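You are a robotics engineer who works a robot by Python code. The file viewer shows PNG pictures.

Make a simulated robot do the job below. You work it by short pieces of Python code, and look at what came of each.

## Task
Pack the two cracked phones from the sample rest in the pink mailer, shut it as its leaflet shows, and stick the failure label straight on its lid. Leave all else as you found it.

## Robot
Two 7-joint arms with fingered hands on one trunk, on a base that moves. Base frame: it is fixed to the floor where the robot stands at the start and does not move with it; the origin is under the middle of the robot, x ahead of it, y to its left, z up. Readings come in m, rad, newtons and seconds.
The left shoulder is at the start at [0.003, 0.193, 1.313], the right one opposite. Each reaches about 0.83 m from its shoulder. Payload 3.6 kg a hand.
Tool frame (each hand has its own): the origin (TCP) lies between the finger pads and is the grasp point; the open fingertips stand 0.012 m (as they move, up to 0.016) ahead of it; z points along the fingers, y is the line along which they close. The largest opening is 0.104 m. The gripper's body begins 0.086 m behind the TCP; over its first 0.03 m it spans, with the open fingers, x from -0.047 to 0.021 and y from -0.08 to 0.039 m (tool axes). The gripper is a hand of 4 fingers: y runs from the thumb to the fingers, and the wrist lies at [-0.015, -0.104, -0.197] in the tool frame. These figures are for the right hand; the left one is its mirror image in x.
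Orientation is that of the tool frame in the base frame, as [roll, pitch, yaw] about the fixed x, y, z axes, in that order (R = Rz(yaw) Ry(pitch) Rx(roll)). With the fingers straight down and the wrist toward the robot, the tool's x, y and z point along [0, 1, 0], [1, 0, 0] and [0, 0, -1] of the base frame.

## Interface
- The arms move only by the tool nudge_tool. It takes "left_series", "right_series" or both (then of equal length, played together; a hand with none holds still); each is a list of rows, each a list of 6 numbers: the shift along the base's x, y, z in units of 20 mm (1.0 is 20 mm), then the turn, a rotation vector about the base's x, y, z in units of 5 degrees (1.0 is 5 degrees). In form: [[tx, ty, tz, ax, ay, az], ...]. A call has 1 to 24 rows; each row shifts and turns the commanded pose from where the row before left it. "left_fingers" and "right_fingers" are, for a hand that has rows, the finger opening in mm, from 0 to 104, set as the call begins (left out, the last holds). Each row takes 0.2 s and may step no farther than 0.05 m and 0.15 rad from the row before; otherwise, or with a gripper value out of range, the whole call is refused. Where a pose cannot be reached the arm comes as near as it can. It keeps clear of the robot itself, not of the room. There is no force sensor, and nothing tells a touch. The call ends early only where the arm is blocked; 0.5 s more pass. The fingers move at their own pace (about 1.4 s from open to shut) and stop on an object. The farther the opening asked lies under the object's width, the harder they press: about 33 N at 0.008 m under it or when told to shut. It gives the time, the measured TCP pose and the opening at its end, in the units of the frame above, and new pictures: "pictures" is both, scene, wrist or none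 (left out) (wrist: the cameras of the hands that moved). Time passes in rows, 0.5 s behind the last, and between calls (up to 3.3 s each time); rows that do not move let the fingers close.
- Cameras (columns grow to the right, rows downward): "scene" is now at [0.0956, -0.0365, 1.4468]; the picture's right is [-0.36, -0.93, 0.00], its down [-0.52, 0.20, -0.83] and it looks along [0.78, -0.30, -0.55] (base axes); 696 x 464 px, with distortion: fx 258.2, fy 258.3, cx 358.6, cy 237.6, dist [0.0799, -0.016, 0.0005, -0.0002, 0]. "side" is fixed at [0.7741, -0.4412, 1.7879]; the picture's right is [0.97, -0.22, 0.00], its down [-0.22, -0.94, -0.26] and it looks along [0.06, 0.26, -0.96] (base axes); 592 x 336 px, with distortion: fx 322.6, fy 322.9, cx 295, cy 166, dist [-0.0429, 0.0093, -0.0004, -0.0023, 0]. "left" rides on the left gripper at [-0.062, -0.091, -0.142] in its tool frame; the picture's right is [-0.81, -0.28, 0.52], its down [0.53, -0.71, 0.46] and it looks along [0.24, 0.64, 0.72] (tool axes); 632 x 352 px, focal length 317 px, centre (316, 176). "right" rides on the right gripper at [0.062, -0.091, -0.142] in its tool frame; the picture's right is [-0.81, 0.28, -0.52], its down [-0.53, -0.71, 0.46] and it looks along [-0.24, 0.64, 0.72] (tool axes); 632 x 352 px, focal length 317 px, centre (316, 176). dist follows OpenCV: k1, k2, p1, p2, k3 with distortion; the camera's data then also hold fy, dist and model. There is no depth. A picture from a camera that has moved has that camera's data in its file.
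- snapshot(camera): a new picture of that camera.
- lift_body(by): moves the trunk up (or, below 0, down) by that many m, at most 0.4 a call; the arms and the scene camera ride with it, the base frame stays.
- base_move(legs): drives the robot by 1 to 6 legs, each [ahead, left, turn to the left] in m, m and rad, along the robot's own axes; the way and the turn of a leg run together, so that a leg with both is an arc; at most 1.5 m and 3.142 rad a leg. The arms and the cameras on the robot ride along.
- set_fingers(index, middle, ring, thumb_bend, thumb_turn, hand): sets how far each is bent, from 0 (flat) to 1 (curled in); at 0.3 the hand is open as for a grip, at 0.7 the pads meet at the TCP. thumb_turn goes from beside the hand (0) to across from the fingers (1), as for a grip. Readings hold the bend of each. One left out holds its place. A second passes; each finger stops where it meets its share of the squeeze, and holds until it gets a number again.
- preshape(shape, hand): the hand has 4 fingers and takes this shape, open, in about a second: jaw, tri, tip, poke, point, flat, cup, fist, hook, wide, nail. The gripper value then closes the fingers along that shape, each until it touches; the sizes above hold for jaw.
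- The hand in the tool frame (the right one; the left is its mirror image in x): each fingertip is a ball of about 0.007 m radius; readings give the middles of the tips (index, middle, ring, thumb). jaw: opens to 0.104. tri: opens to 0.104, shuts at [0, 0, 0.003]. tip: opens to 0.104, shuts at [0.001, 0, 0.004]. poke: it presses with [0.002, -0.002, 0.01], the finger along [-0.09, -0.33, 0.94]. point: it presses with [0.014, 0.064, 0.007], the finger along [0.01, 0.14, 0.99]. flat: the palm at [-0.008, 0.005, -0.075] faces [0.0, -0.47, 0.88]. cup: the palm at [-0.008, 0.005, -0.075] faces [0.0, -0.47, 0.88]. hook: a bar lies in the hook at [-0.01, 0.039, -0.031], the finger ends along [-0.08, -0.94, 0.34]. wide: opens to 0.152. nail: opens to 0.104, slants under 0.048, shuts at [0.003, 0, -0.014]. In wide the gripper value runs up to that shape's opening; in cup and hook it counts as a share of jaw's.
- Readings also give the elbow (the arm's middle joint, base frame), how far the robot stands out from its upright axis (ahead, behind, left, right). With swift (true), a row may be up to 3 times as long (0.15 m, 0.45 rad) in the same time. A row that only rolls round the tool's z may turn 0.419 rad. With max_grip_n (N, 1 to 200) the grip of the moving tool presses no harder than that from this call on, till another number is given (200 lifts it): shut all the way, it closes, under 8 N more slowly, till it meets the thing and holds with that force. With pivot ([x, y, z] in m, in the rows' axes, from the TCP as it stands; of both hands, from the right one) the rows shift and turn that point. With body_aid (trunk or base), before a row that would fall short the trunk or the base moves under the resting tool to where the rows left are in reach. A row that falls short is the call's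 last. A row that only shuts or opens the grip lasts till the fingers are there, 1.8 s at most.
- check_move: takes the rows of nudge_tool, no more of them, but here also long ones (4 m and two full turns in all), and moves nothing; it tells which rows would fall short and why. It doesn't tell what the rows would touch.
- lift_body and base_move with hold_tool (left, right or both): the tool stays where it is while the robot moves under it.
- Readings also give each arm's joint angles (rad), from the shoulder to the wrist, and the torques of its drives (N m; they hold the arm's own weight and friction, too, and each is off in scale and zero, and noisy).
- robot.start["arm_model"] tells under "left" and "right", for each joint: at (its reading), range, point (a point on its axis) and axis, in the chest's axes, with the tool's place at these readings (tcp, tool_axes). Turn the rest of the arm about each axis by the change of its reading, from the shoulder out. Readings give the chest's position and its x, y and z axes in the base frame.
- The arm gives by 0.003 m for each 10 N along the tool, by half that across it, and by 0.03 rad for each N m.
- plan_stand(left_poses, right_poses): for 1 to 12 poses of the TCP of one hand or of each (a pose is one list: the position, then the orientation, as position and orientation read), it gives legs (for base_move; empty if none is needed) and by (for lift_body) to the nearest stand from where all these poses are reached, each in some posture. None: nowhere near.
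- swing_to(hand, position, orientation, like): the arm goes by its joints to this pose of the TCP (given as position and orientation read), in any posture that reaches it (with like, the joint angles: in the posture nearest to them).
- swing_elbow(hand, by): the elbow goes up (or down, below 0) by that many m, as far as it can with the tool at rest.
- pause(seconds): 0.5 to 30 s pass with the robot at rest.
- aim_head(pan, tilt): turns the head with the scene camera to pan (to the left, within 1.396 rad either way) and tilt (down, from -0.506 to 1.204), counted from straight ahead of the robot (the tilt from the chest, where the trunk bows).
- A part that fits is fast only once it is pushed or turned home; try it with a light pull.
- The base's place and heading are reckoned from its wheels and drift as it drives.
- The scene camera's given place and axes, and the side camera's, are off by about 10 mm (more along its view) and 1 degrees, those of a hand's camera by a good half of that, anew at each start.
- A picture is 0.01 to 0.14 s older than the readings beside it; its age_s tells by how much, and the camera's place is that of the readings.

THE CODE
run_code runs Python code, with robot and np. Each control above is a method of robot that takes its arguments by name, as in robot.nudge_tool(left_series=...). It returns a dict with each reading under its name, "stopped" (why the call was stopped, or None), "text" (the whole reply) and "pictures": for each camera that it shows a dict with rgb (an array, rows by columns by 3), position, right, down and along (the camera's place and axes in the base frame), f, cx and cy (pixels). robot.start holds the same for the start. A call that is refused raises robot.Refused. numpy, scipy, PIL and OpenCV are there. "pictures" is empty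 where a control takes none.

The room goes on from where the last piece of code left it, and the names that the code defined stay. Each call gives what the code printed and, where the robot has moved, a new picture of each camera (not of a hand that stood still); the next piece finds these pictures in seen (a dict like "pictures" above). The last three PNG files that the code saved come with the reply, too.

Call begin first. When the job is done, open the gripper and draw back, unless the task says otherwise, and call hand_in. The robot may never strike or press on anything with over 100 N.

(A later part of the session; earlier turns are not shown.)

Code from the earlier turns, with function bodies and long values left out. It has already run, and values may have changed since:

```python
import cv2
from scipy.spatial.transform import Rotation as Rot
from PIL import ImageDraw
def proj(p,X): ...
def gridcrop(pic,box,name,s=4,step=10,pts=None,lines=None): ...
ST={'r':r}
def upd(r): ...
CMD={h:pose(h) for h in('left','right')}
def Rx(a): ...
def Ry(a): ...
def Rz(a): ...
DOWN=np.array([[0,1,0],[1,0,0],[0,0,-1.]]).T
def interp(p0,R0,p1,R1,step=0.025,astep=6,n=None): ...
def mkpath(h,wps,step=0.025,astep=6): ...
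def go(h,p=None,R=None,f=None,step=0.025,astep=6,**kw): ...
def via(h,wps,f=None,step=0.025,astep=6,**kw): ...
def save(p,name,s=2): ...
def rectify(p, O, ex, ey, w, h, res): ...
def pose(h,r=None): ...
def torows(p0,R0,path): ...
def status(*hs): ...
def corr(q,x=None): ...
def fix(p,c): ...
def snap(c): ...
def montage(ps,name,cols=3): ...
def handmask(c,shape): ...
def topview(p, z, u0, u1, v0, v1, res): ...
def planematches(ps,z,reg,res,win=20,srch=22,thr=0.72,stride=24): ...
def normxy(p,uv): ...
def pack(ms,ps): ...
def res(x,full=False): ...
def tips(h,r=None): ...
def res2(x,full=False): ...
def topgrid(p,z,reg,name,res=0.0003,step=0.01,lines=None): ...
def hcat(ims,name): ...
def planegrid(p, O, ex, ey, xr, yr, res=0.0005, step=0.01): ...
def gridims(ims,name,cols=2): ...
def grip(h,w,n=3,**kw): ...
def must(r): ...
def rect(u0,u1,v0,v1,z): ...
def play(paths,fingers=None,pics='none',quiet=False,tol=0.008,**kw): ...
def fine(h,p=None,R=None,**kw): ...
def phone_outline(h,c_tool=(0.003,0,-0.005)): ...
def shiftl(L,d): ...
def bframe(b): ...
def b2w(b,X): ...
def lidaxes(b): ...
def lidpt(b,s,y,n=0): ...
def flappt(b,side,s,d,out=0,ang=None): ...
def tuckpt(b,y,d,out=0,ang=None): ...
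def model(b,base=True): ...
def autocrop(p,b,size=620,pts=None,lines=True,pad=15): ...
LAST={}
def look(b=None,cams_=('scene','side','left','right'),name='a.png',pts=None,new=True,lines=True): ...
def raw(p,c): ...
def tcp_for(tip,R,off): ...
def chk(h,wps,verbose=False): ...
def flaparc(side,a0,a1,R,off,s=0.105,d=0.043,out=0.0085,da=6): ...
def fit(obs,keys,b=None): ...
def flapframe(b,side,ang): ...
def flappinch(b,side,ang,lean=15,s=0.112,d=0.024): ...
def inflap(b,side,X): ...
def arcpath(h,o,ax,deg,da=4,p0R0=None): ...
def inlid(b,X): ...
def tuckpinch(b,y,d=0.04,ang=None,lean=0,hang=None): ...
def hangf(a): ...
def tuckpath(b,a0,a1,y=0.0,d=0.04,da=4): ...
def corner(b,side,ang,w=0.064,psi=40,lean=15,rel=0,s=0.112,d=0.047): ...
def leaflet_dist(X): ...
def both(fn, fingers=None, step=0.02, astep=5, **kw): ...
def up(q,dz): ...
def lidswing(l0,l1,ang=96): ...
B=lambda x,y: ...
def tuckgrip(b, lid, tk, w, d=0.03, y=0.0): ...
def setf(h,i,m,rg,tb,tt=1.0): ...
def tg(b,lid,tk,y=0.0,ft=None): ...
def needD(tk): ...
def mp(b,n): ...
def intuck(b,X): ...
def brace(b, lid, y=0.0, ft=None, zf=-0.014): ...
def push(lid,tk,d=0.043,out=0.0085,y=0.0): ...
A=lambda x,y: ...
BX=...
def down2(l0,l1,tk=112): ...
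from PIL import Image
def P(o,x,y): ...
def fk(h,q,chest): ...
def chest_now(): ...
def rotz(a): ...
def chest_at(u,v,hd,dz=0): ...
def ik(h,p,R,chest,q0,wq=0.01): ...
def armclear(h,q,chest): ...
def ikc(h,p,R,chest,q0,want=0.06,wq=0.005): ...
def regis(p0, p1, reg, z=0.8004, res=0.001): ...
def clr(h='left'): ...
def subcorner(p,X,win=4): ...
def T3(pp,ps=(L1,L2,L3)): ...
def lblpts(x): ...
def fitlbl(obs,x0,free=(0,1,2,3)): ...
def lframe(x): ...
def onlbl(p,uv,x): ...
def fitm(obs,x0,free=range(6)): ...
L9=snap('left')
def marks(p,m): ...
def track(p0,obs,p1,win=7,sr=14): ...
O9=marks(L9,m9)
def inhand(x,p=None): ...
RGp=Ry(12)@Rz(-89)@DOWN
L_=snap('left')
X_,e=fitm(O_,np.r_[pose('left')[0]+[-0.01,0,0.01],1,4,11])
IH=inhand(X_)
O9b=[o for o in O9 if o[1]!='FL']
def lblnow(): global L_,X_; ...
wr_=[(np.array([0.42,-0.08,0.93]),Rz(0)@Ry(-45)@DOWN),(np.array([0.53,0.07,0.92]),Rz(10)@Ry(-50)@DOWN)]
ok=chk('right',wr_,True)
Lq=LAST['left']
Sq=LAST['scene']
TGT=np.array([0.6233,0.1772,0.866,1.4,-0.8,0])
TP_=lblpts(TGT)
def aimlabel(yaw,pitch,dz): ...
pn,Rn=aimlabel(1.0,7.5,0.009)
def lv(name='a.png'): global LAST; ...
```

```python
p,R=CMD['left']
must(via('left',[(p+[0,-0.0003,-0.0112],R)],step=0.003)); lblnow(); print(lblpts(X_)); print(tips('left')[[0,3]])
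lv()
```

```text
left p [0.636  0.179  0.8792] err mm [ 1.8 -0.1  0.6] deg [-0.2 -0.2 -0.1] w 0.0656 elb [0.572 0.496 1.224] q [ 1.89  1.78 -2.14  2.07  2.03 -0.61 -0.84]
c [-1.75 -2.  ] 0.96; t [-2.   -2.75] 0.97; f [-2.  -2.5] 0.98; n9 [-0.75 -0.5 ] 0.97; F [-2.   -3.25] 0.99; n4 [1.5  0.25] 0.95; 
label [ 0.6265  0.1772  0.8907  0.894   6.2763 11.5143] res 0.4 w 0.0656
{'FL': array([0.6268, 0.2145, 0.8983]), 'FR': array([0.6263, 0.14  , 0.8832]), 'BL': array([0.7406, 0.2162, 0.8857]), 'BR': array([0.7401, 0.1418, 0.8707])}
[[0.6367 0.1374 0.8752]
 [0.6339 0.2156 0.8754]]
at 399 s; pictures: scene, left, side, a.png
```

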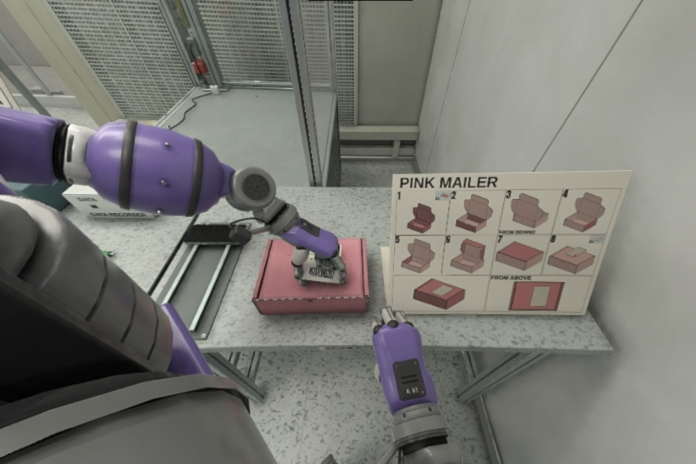

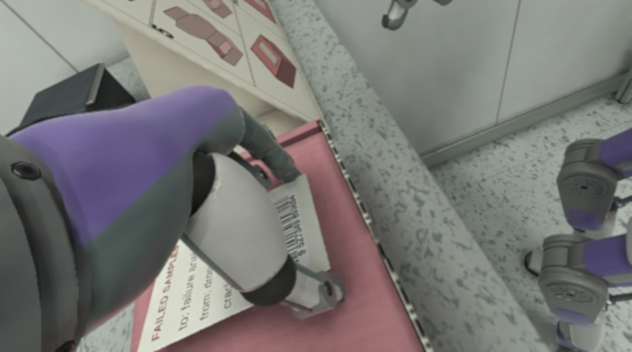

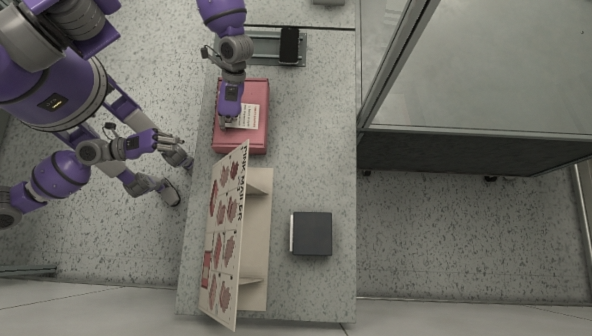

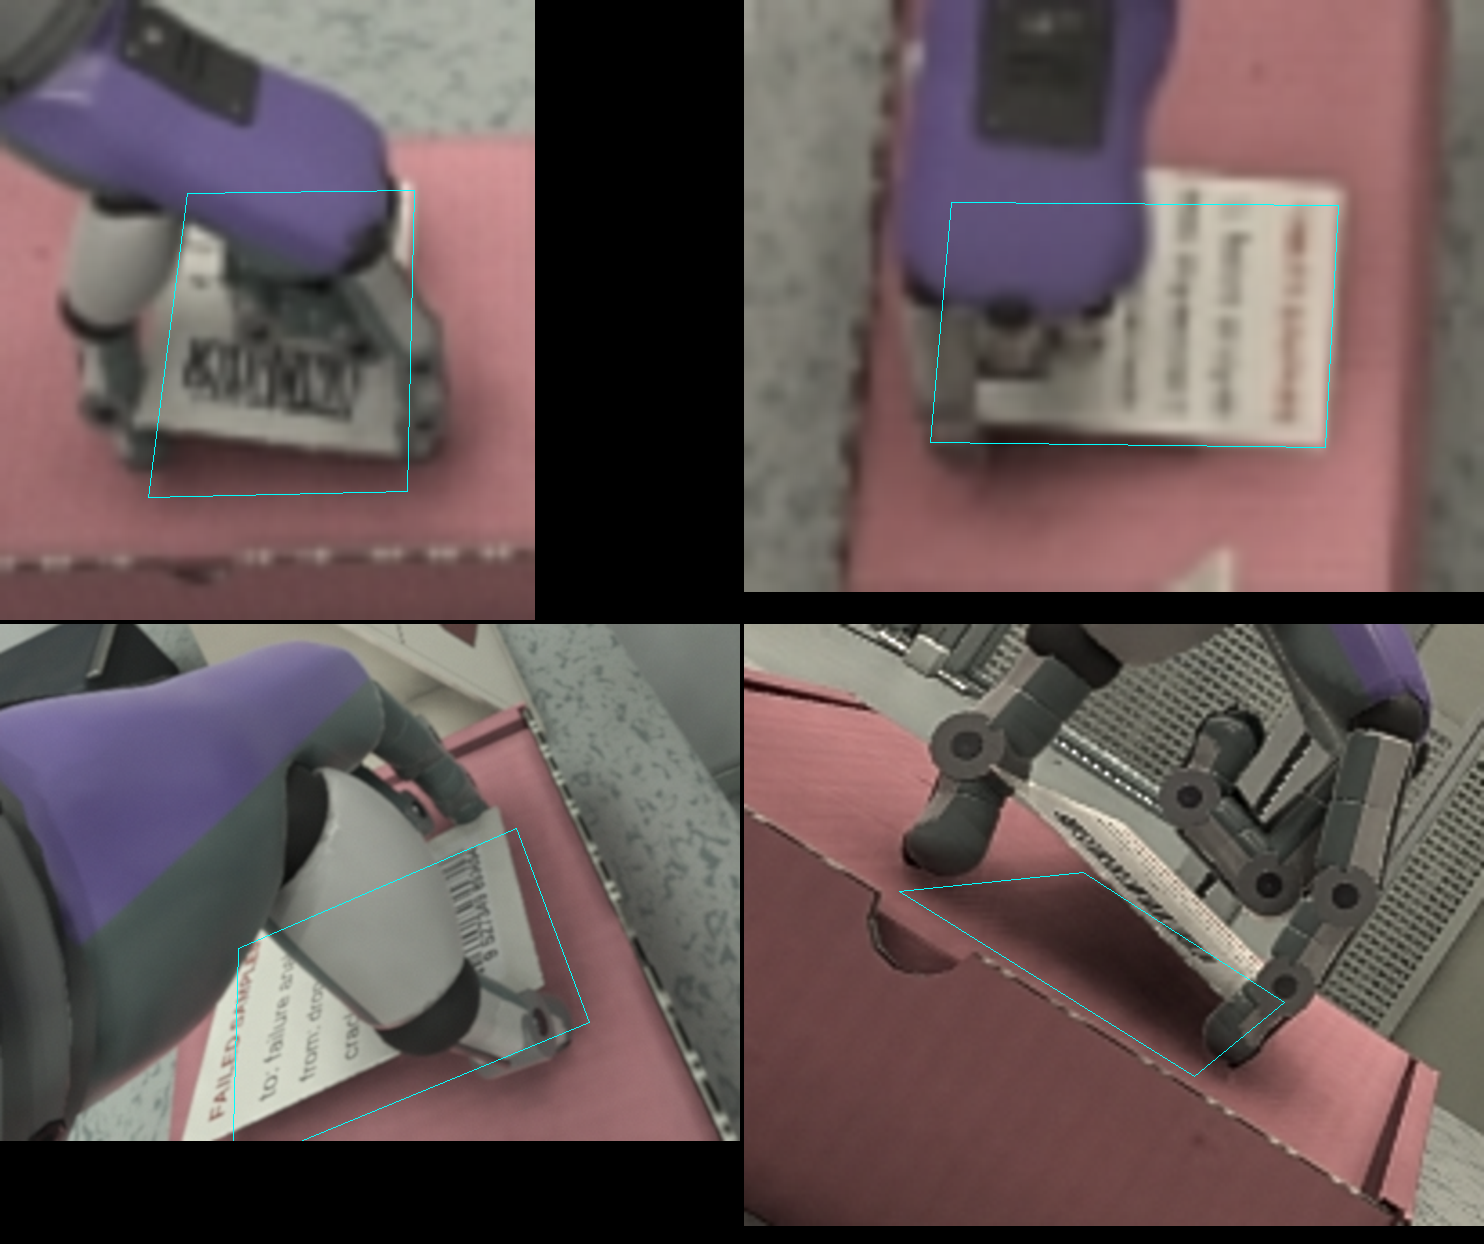

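```python
grip('left',71,4); lblnow()
grip('left',75,4); 
print(ST['r']['left_grip_width'],tips('left')[[0,3]])
lv()
```

```text
c [ 0.   -0.75] 0.98; t [-0.25 -1.75] 0.97; f [-0.25 -1.25] 0.97; n9 [0.75 1.  ] 0.97; F [-0.5  -2.25] 0.99; n4 [2. 1.] 0.96; 
label [ 0.6274  0.1777  0.889   0.9696  5.6949 10.4467] res 0.4 w 0.0728
0.0696 [[0.6352 0.1354 0.8755]
 [0.6331 0.2216 0.878 ]]
at 403 s; pictures: scene, left, side, a.png
```

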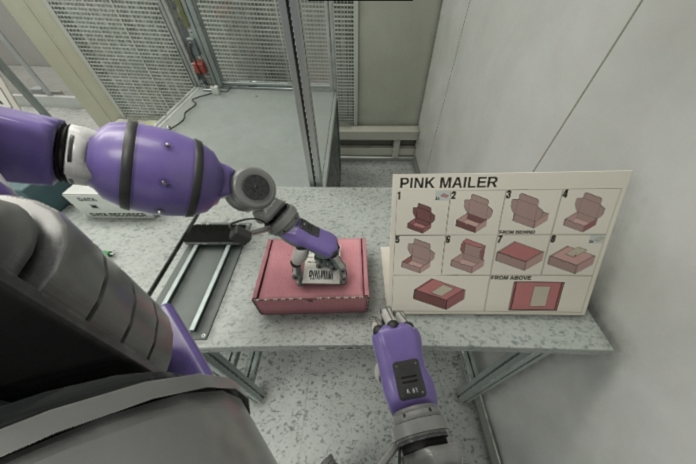

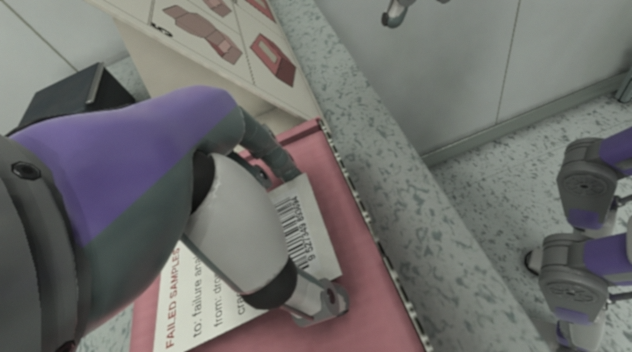

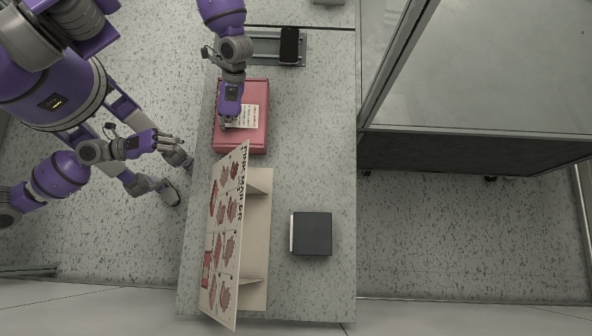

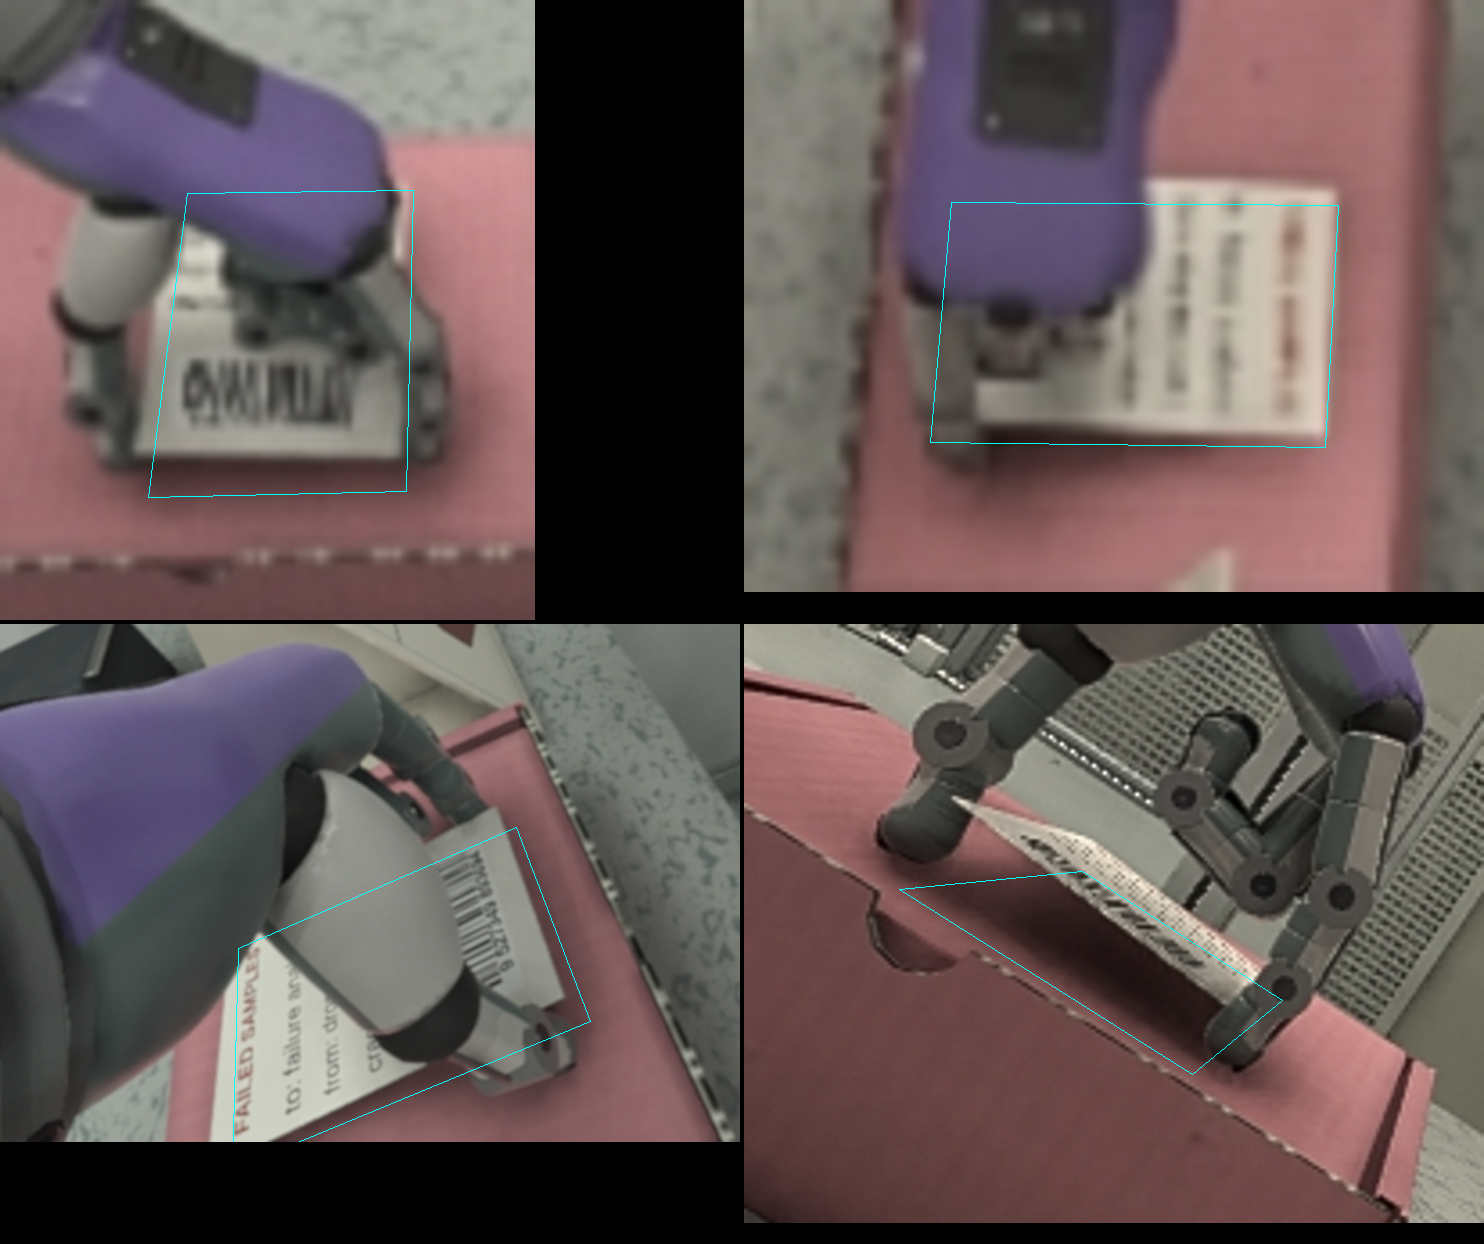

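```python
Lq=LAST['left']; gridcrop(Lq,(110,150,360,352),'b.png',s=6)
O_=track(L9,O9b,Lq,sr=20); X_,e=fitm(O_,X_); print(np.round(X_,4),e); print(lblpts(X_))
```

```text
c [11.5   4.25] 0.93; t [12.  4.] 0.96; f [12.  4.] 0.97; n9 [8.75 4.25] 0.96; F [12.25  4.  ] 0.99; n4 [4.25 1.75] 0.93; 
[0.6257 0.1776 0.8855 2.3993 5.8792 5.1211] [ 0.1 -0.5  0.2  0.2 -0.4  0.1  0.   0.2  0.1  0.   0.  -0.1]
{'FL': array([0.6244, 0.2155, 0.8889]), 'FR': array([0.6269, 0.1398, 0.8821]), 'BL': array([0.7382, 0.2202, 0.8771]), 'BR': array([0.7407, 0.1446, 0.8704])}
at 403 s; pictures: b.png
```

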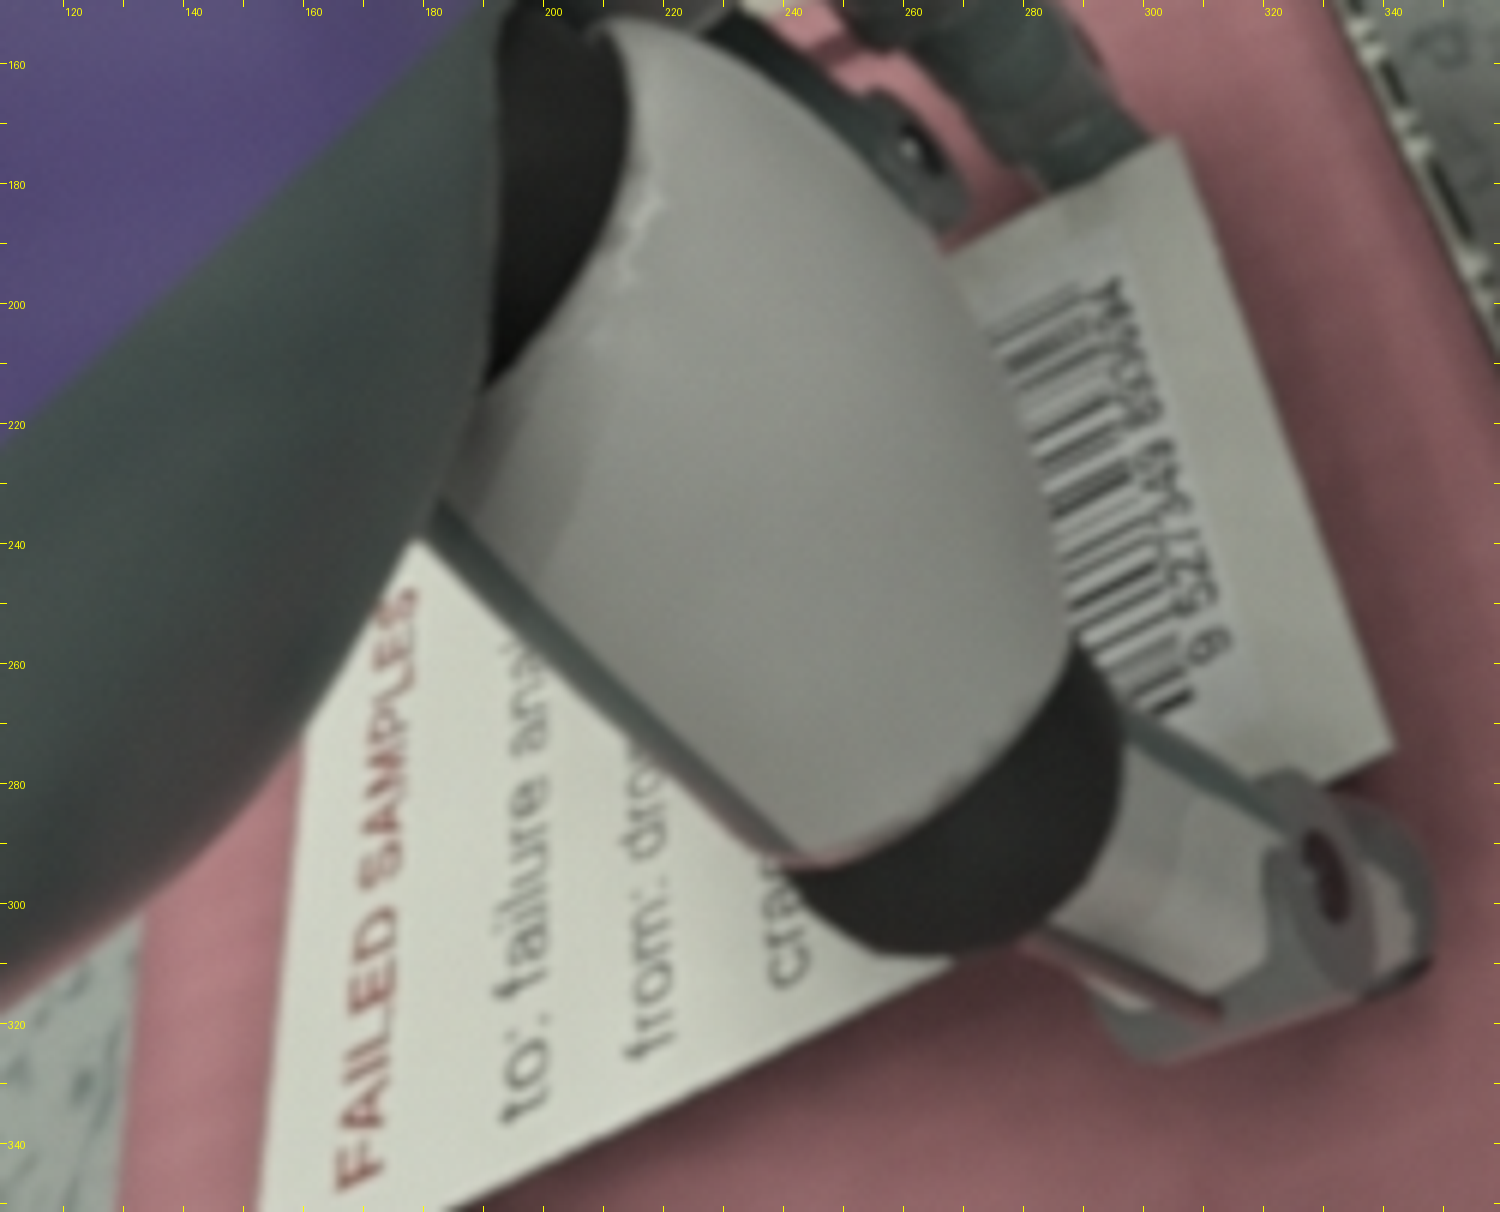

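```python
p,R=CMD['left']
must(via('left',[(p+[0,0.0018,-0.0005],R)],step=0.001))
Lq=snap('left'); O_=track(L9,O9b,Lq,sr=22); X_,e=fitm(O_,X_); print(np.round(X_,4),e)
Lprev,Oprev=Lq,O_
grip('left',80,4); print(ST['r']['left_grip_width'],tips('left')[[0,3]])
lv()
Lq=LAST['left']; O_=track(Lprev,Oprev,Lq,sr=22); X_,e=fitm(O_,X_); print(np.round(X_,4),e); print(lblpts(X_))
```

```text
left p [0.6362 0.1809 0.8787] err mm [2.  0.  0.6] deg [-0.1 -0.5 -0.2] w 0.0689 elb [0.572 0.5   1.224] q [ 1.89  1.78 -2.14  2.07  2.02 -0.61 -0.84]
c [3.25 2.75] 0.98; t [2.75 3.  ] 0.98; f [3.   2.75] 0.98; n9 [3.25 2.25] 0.98; F [2.5 3. ] 0.99; n4 [2.5  1.75] 0.96; 
[0.6242 0.1798 0.8895 2.056  6.2746 9.7603] [ 0.1 -0.5  0.   0.1 -0.3  0.1  0.1  0.2  0.1  0.1 -0.  -0. ]
0.078 [[0.6363 0.1369 0.8739]
 [0.6336 0.226  0.8752]]
c [ -3.   -15.25] 0.82; t [ 22.  -16.5] 0.81; f [ 0.25 -6.  ] 0.88; n9 [19.25 10.5 ] 0.95; F [22.   3.5] 0.94; n4 [10.75  9.25] 0.92; 
[ 0.6216  0.1792  0.8777 -0.5297  8.4883 18.7304] [ 12.7  10.7  -8.9   9.   10.7   0.2 -12.3  -7.7  -6.  -12.9   4.1   0.4]
{'FL': array([0.6237, 0.2151, 0.8897]), 'FR': array([0.6194, 0.1432, 0.8656]), 'BL': array([0.7369, 0.2141, 0.8728]), 'BR': array([0.7327, 0.1421, 0.8487])}
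at 406 s; pictures: scene, left, side, a.png
```

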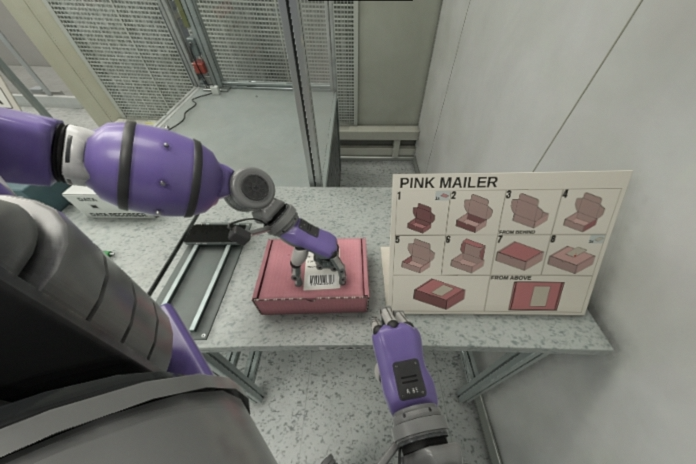

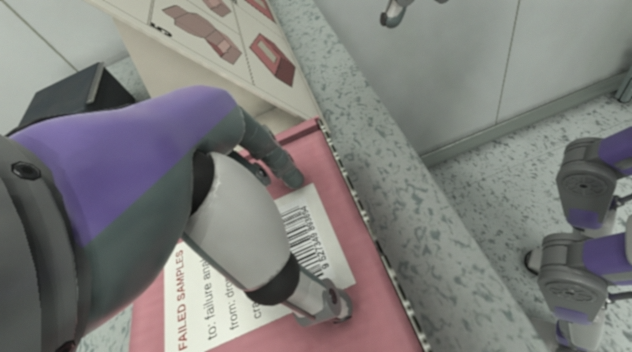

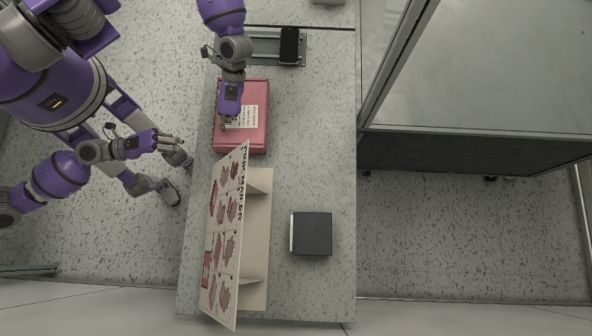

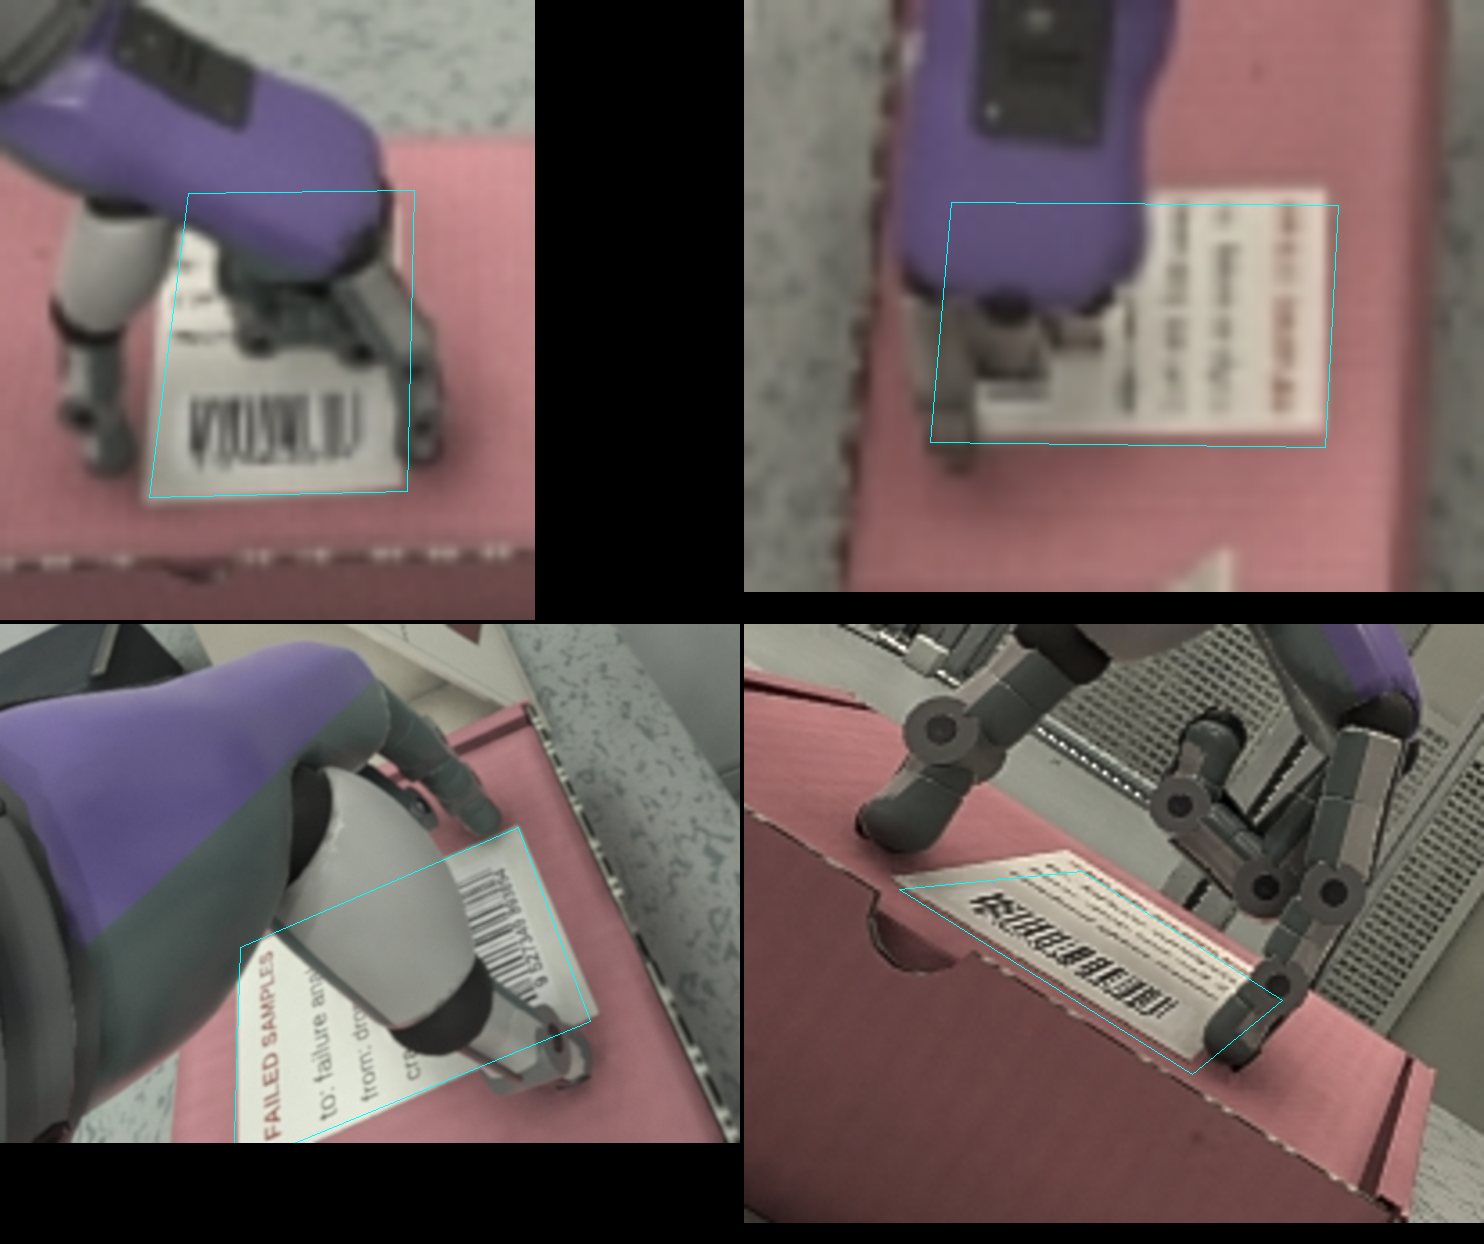

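```python
grip('left',96,3)
p,R=CMD['left']
must(via('left',[(p+[0,0,0.04],R)],step=0.008))
w=[(np.array([0.78,0.18,0.99]),Ry(10)@Rx(10)@Rz(-80)@DOWN)]
if chk('left',w,True): must(via('left',w))
Lq=snap('left'); Sq=snap('scene'); Dq=snap('side')
topgrid(Lq,0.8675,(0.58,0.78,0.06,0.34),'a.png',res=0.00022)
topgrid(Sq,0.8675,(0.58,0.78,0.06,0.34),'b.png',res=0.00022)
topgrid(Dq,0.8675,(0.58,0.78,0.06,0.34),'c.png',res=0.00022)
```

```text
left p [0.6353 0.1818 0.9183] err mm [1.  0.9 0.2] deg [-0.2 -0.4  0.1] w 0.0943 elb [0.556 0.509 1.227] q [ 1.89  1.86 -2.    2.14  1.99 -0.73 -0.75]
every row is in reach
left fingertips at the last pose, as now bent (base frame): [[0.793, -0.081, 0.975], [0.815, -0.035, 1.035], [0.832, -0.035, 1.042], [0.806, 0.027, 0.999]]
left p [0.7808 0.179  0.99  ] err mm [ 0.8 -1.   0. ] deg [ 0.   0.2 -0.2] w 0.0943 elb [0.615 0.456 1.235] q [ 1.95  1.61 -1.7   1.73  1.91 -1.14 -0.56]
at 411 s; pictures: scene, left, side, a.png, b.png, c.png
```

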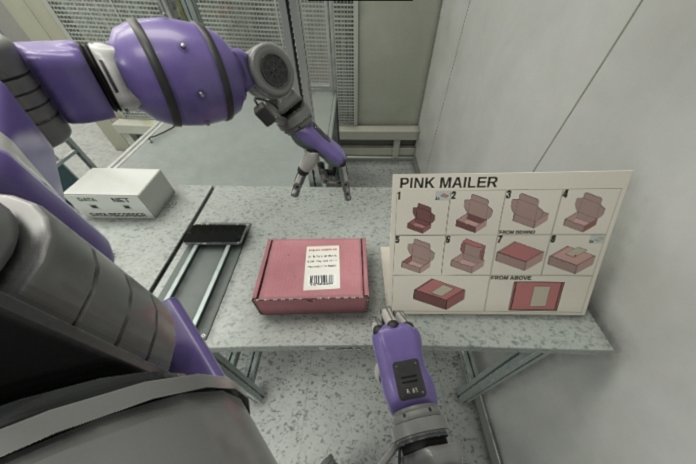

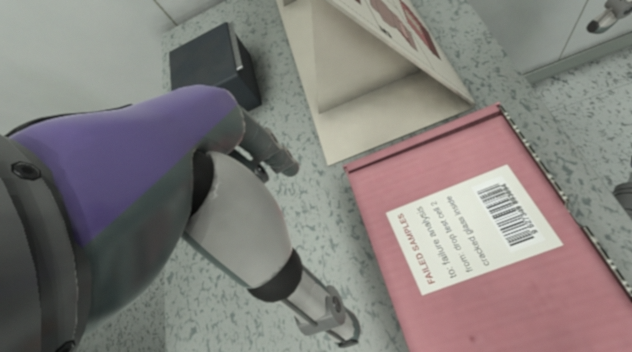

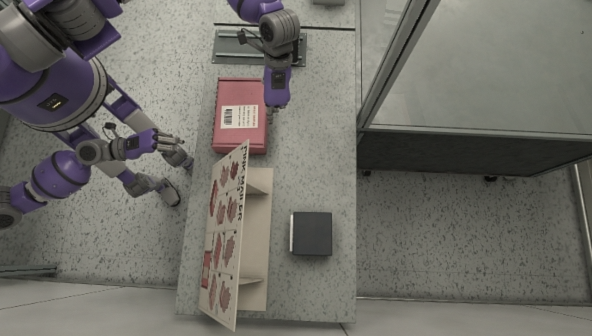

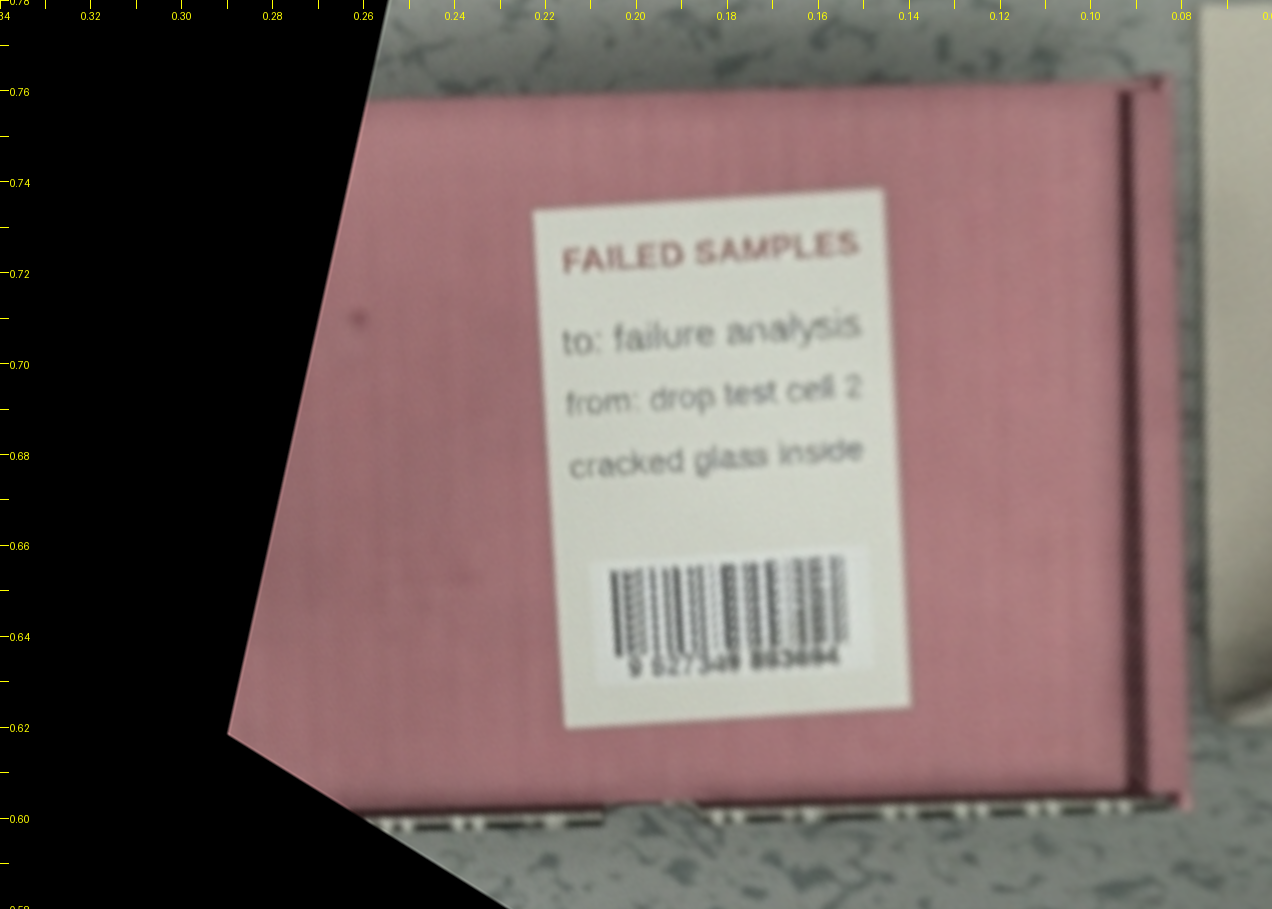

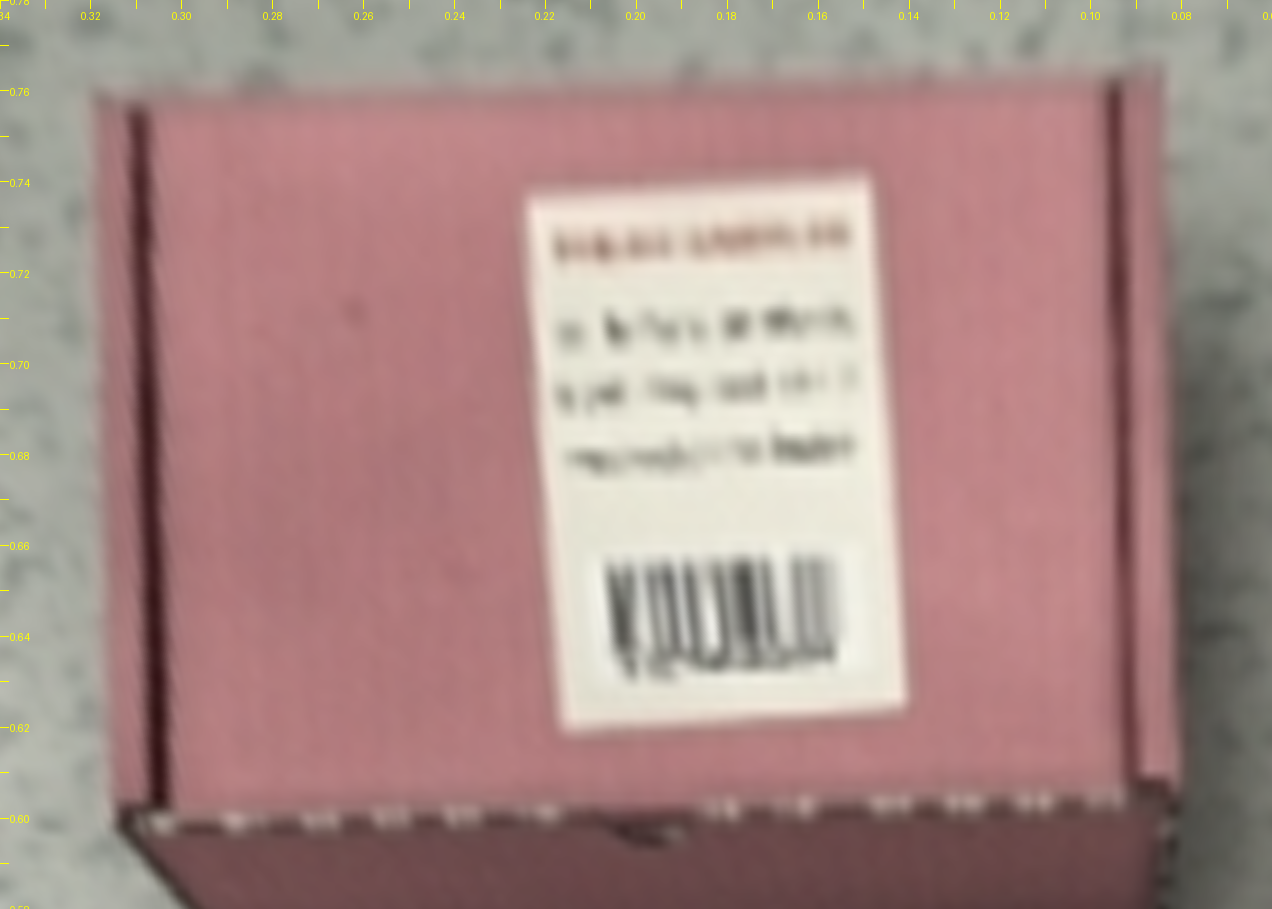

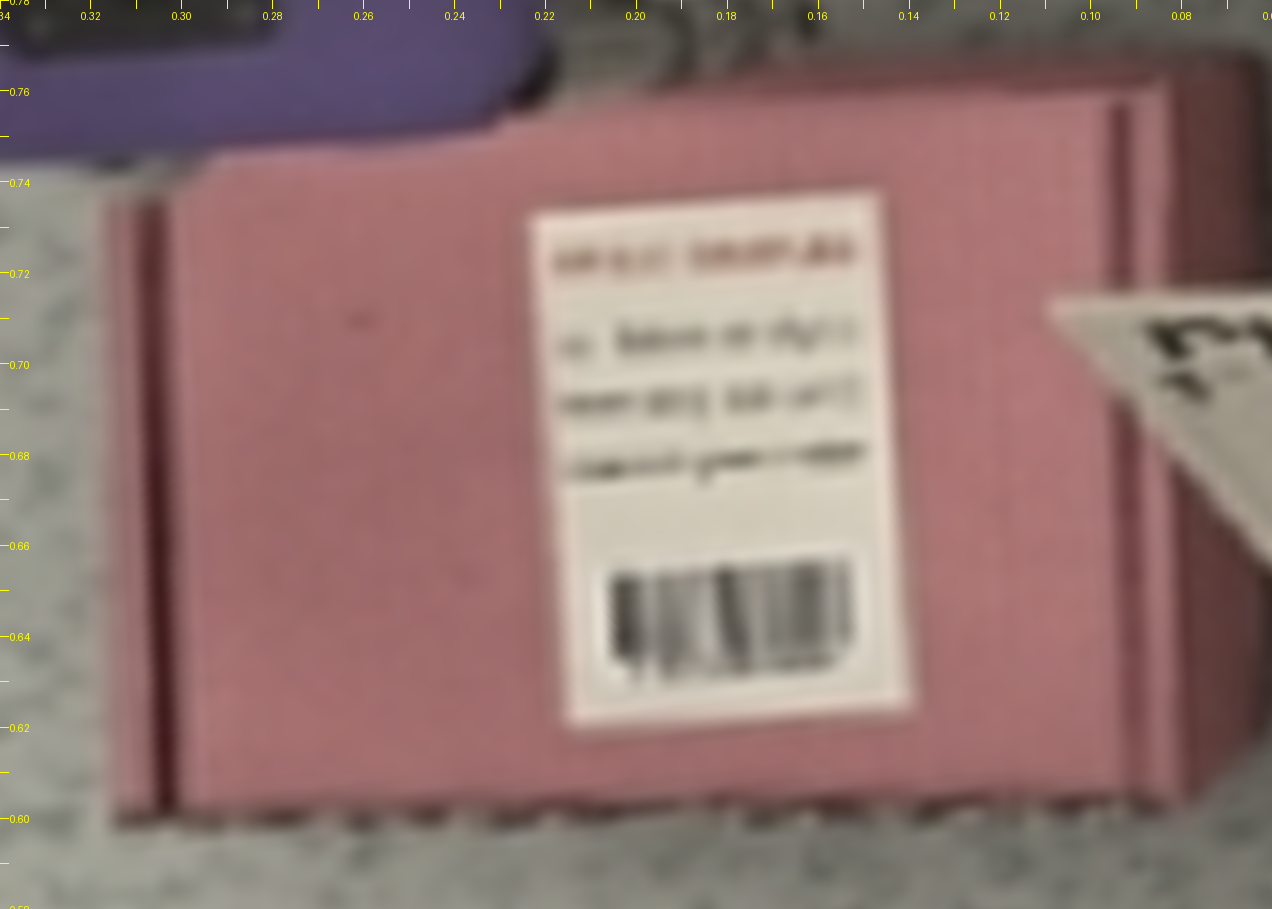

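```python
def lblmeas(p,z=0.8675,show=None):
    res=0.0003; u=np.arange(0.58,0.78,res); v=np.arange(0.06,0.34,res)
    U,V=np.meshgrid(u,v); X=np.stack([U.ravel(),V.ravel(),np.full(U.size,z)],1)
    uv=proj(p,X).astype(np.float32)
    im=cv2.remap(p['rgb'],uv[:,0].reshape(U.shape),uv[:,1].reshape(U.shape),cv2.INTER_LINEAR).astype(np.float32)
    m=((im[...,1]/(im[...,0]+1)>0.86)&(im[...,1]>140)).astype(np.uint8)
    m[(U<0.612)|(U>0.75)|(V<0.12)|(V>0.25)]=0
    cs,_=cv2.findContours(m,cv2.RETR_EXTERNAL,cv2.CHAIN_APPROX_NONE); c=max(cs,key=cv2.contourArea)
    (cx,cy),(w_,h_),a=cv2.minAreaRect(c); a=(a+45)%90-45
    return np.round([0.58+cx*res,0.06+cy*res,max(w_,h_)*res,min(w_,h_)*res,a],4)
for p in (Lq,Sq,Dq): print(lblmeas(p))
RT=Ry(-0.8)@Rz(-28)@DOWN
C0=np.array([0.6793,0.181,0.0])
w=[(np.array([0.72,0.19,0.96]),Rz(-50)@DOWN),(C0+[0,0,0.90],RT),(C0+[0,0,0.8835],RT)]
print(chk('left',w,True))
must(via('left',w[:2],f=72)); must(via('left',w[2:],step=0.004)); print(tips('left')[[0,3]])
lv()
```

```text
[0.6793 0.1808 0.115  0.0778 3.5593]
[0.6802 0.1825 0.1178 0.0773 3.6412]
[0.6785 0.1812 0.1133 0.0752 4.1552]
every row is in reach
left fingertips at the last pose, as now bent (base frame): [[0.743, -0.039, 0.88], [0.706, 0.008, 0.931], [0.714, 0.022, 0.94], [0.662, 0.037, 0.881]]
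True
left p [0.6802 0.1799 0.8994] err mm [ 0.9 -1.1 -0.6] deg [ 0.  -0.3 -0.3] w 0.0738 elb [0.562 0.503 1.22 ] q [ 1.99  1.82 -2.28  2.47  0.3  -0.97  1.41]
left p [0.6789 0.1813 0.8829] err mm [-0.4  0.3 -0.6] deg [ 0.1 -0.2 -0.4] w 0.0738 elb [0.578 0.494 1.223] q [ 1.83  1.75 -2.22  2.43  0.21 -0.94  1.53]
[[0.7168 0.1606 0.8789]
 [0.6408 0.2021 0.879 ]]
at 415 s; pictures: scene, left, side, a.png
```

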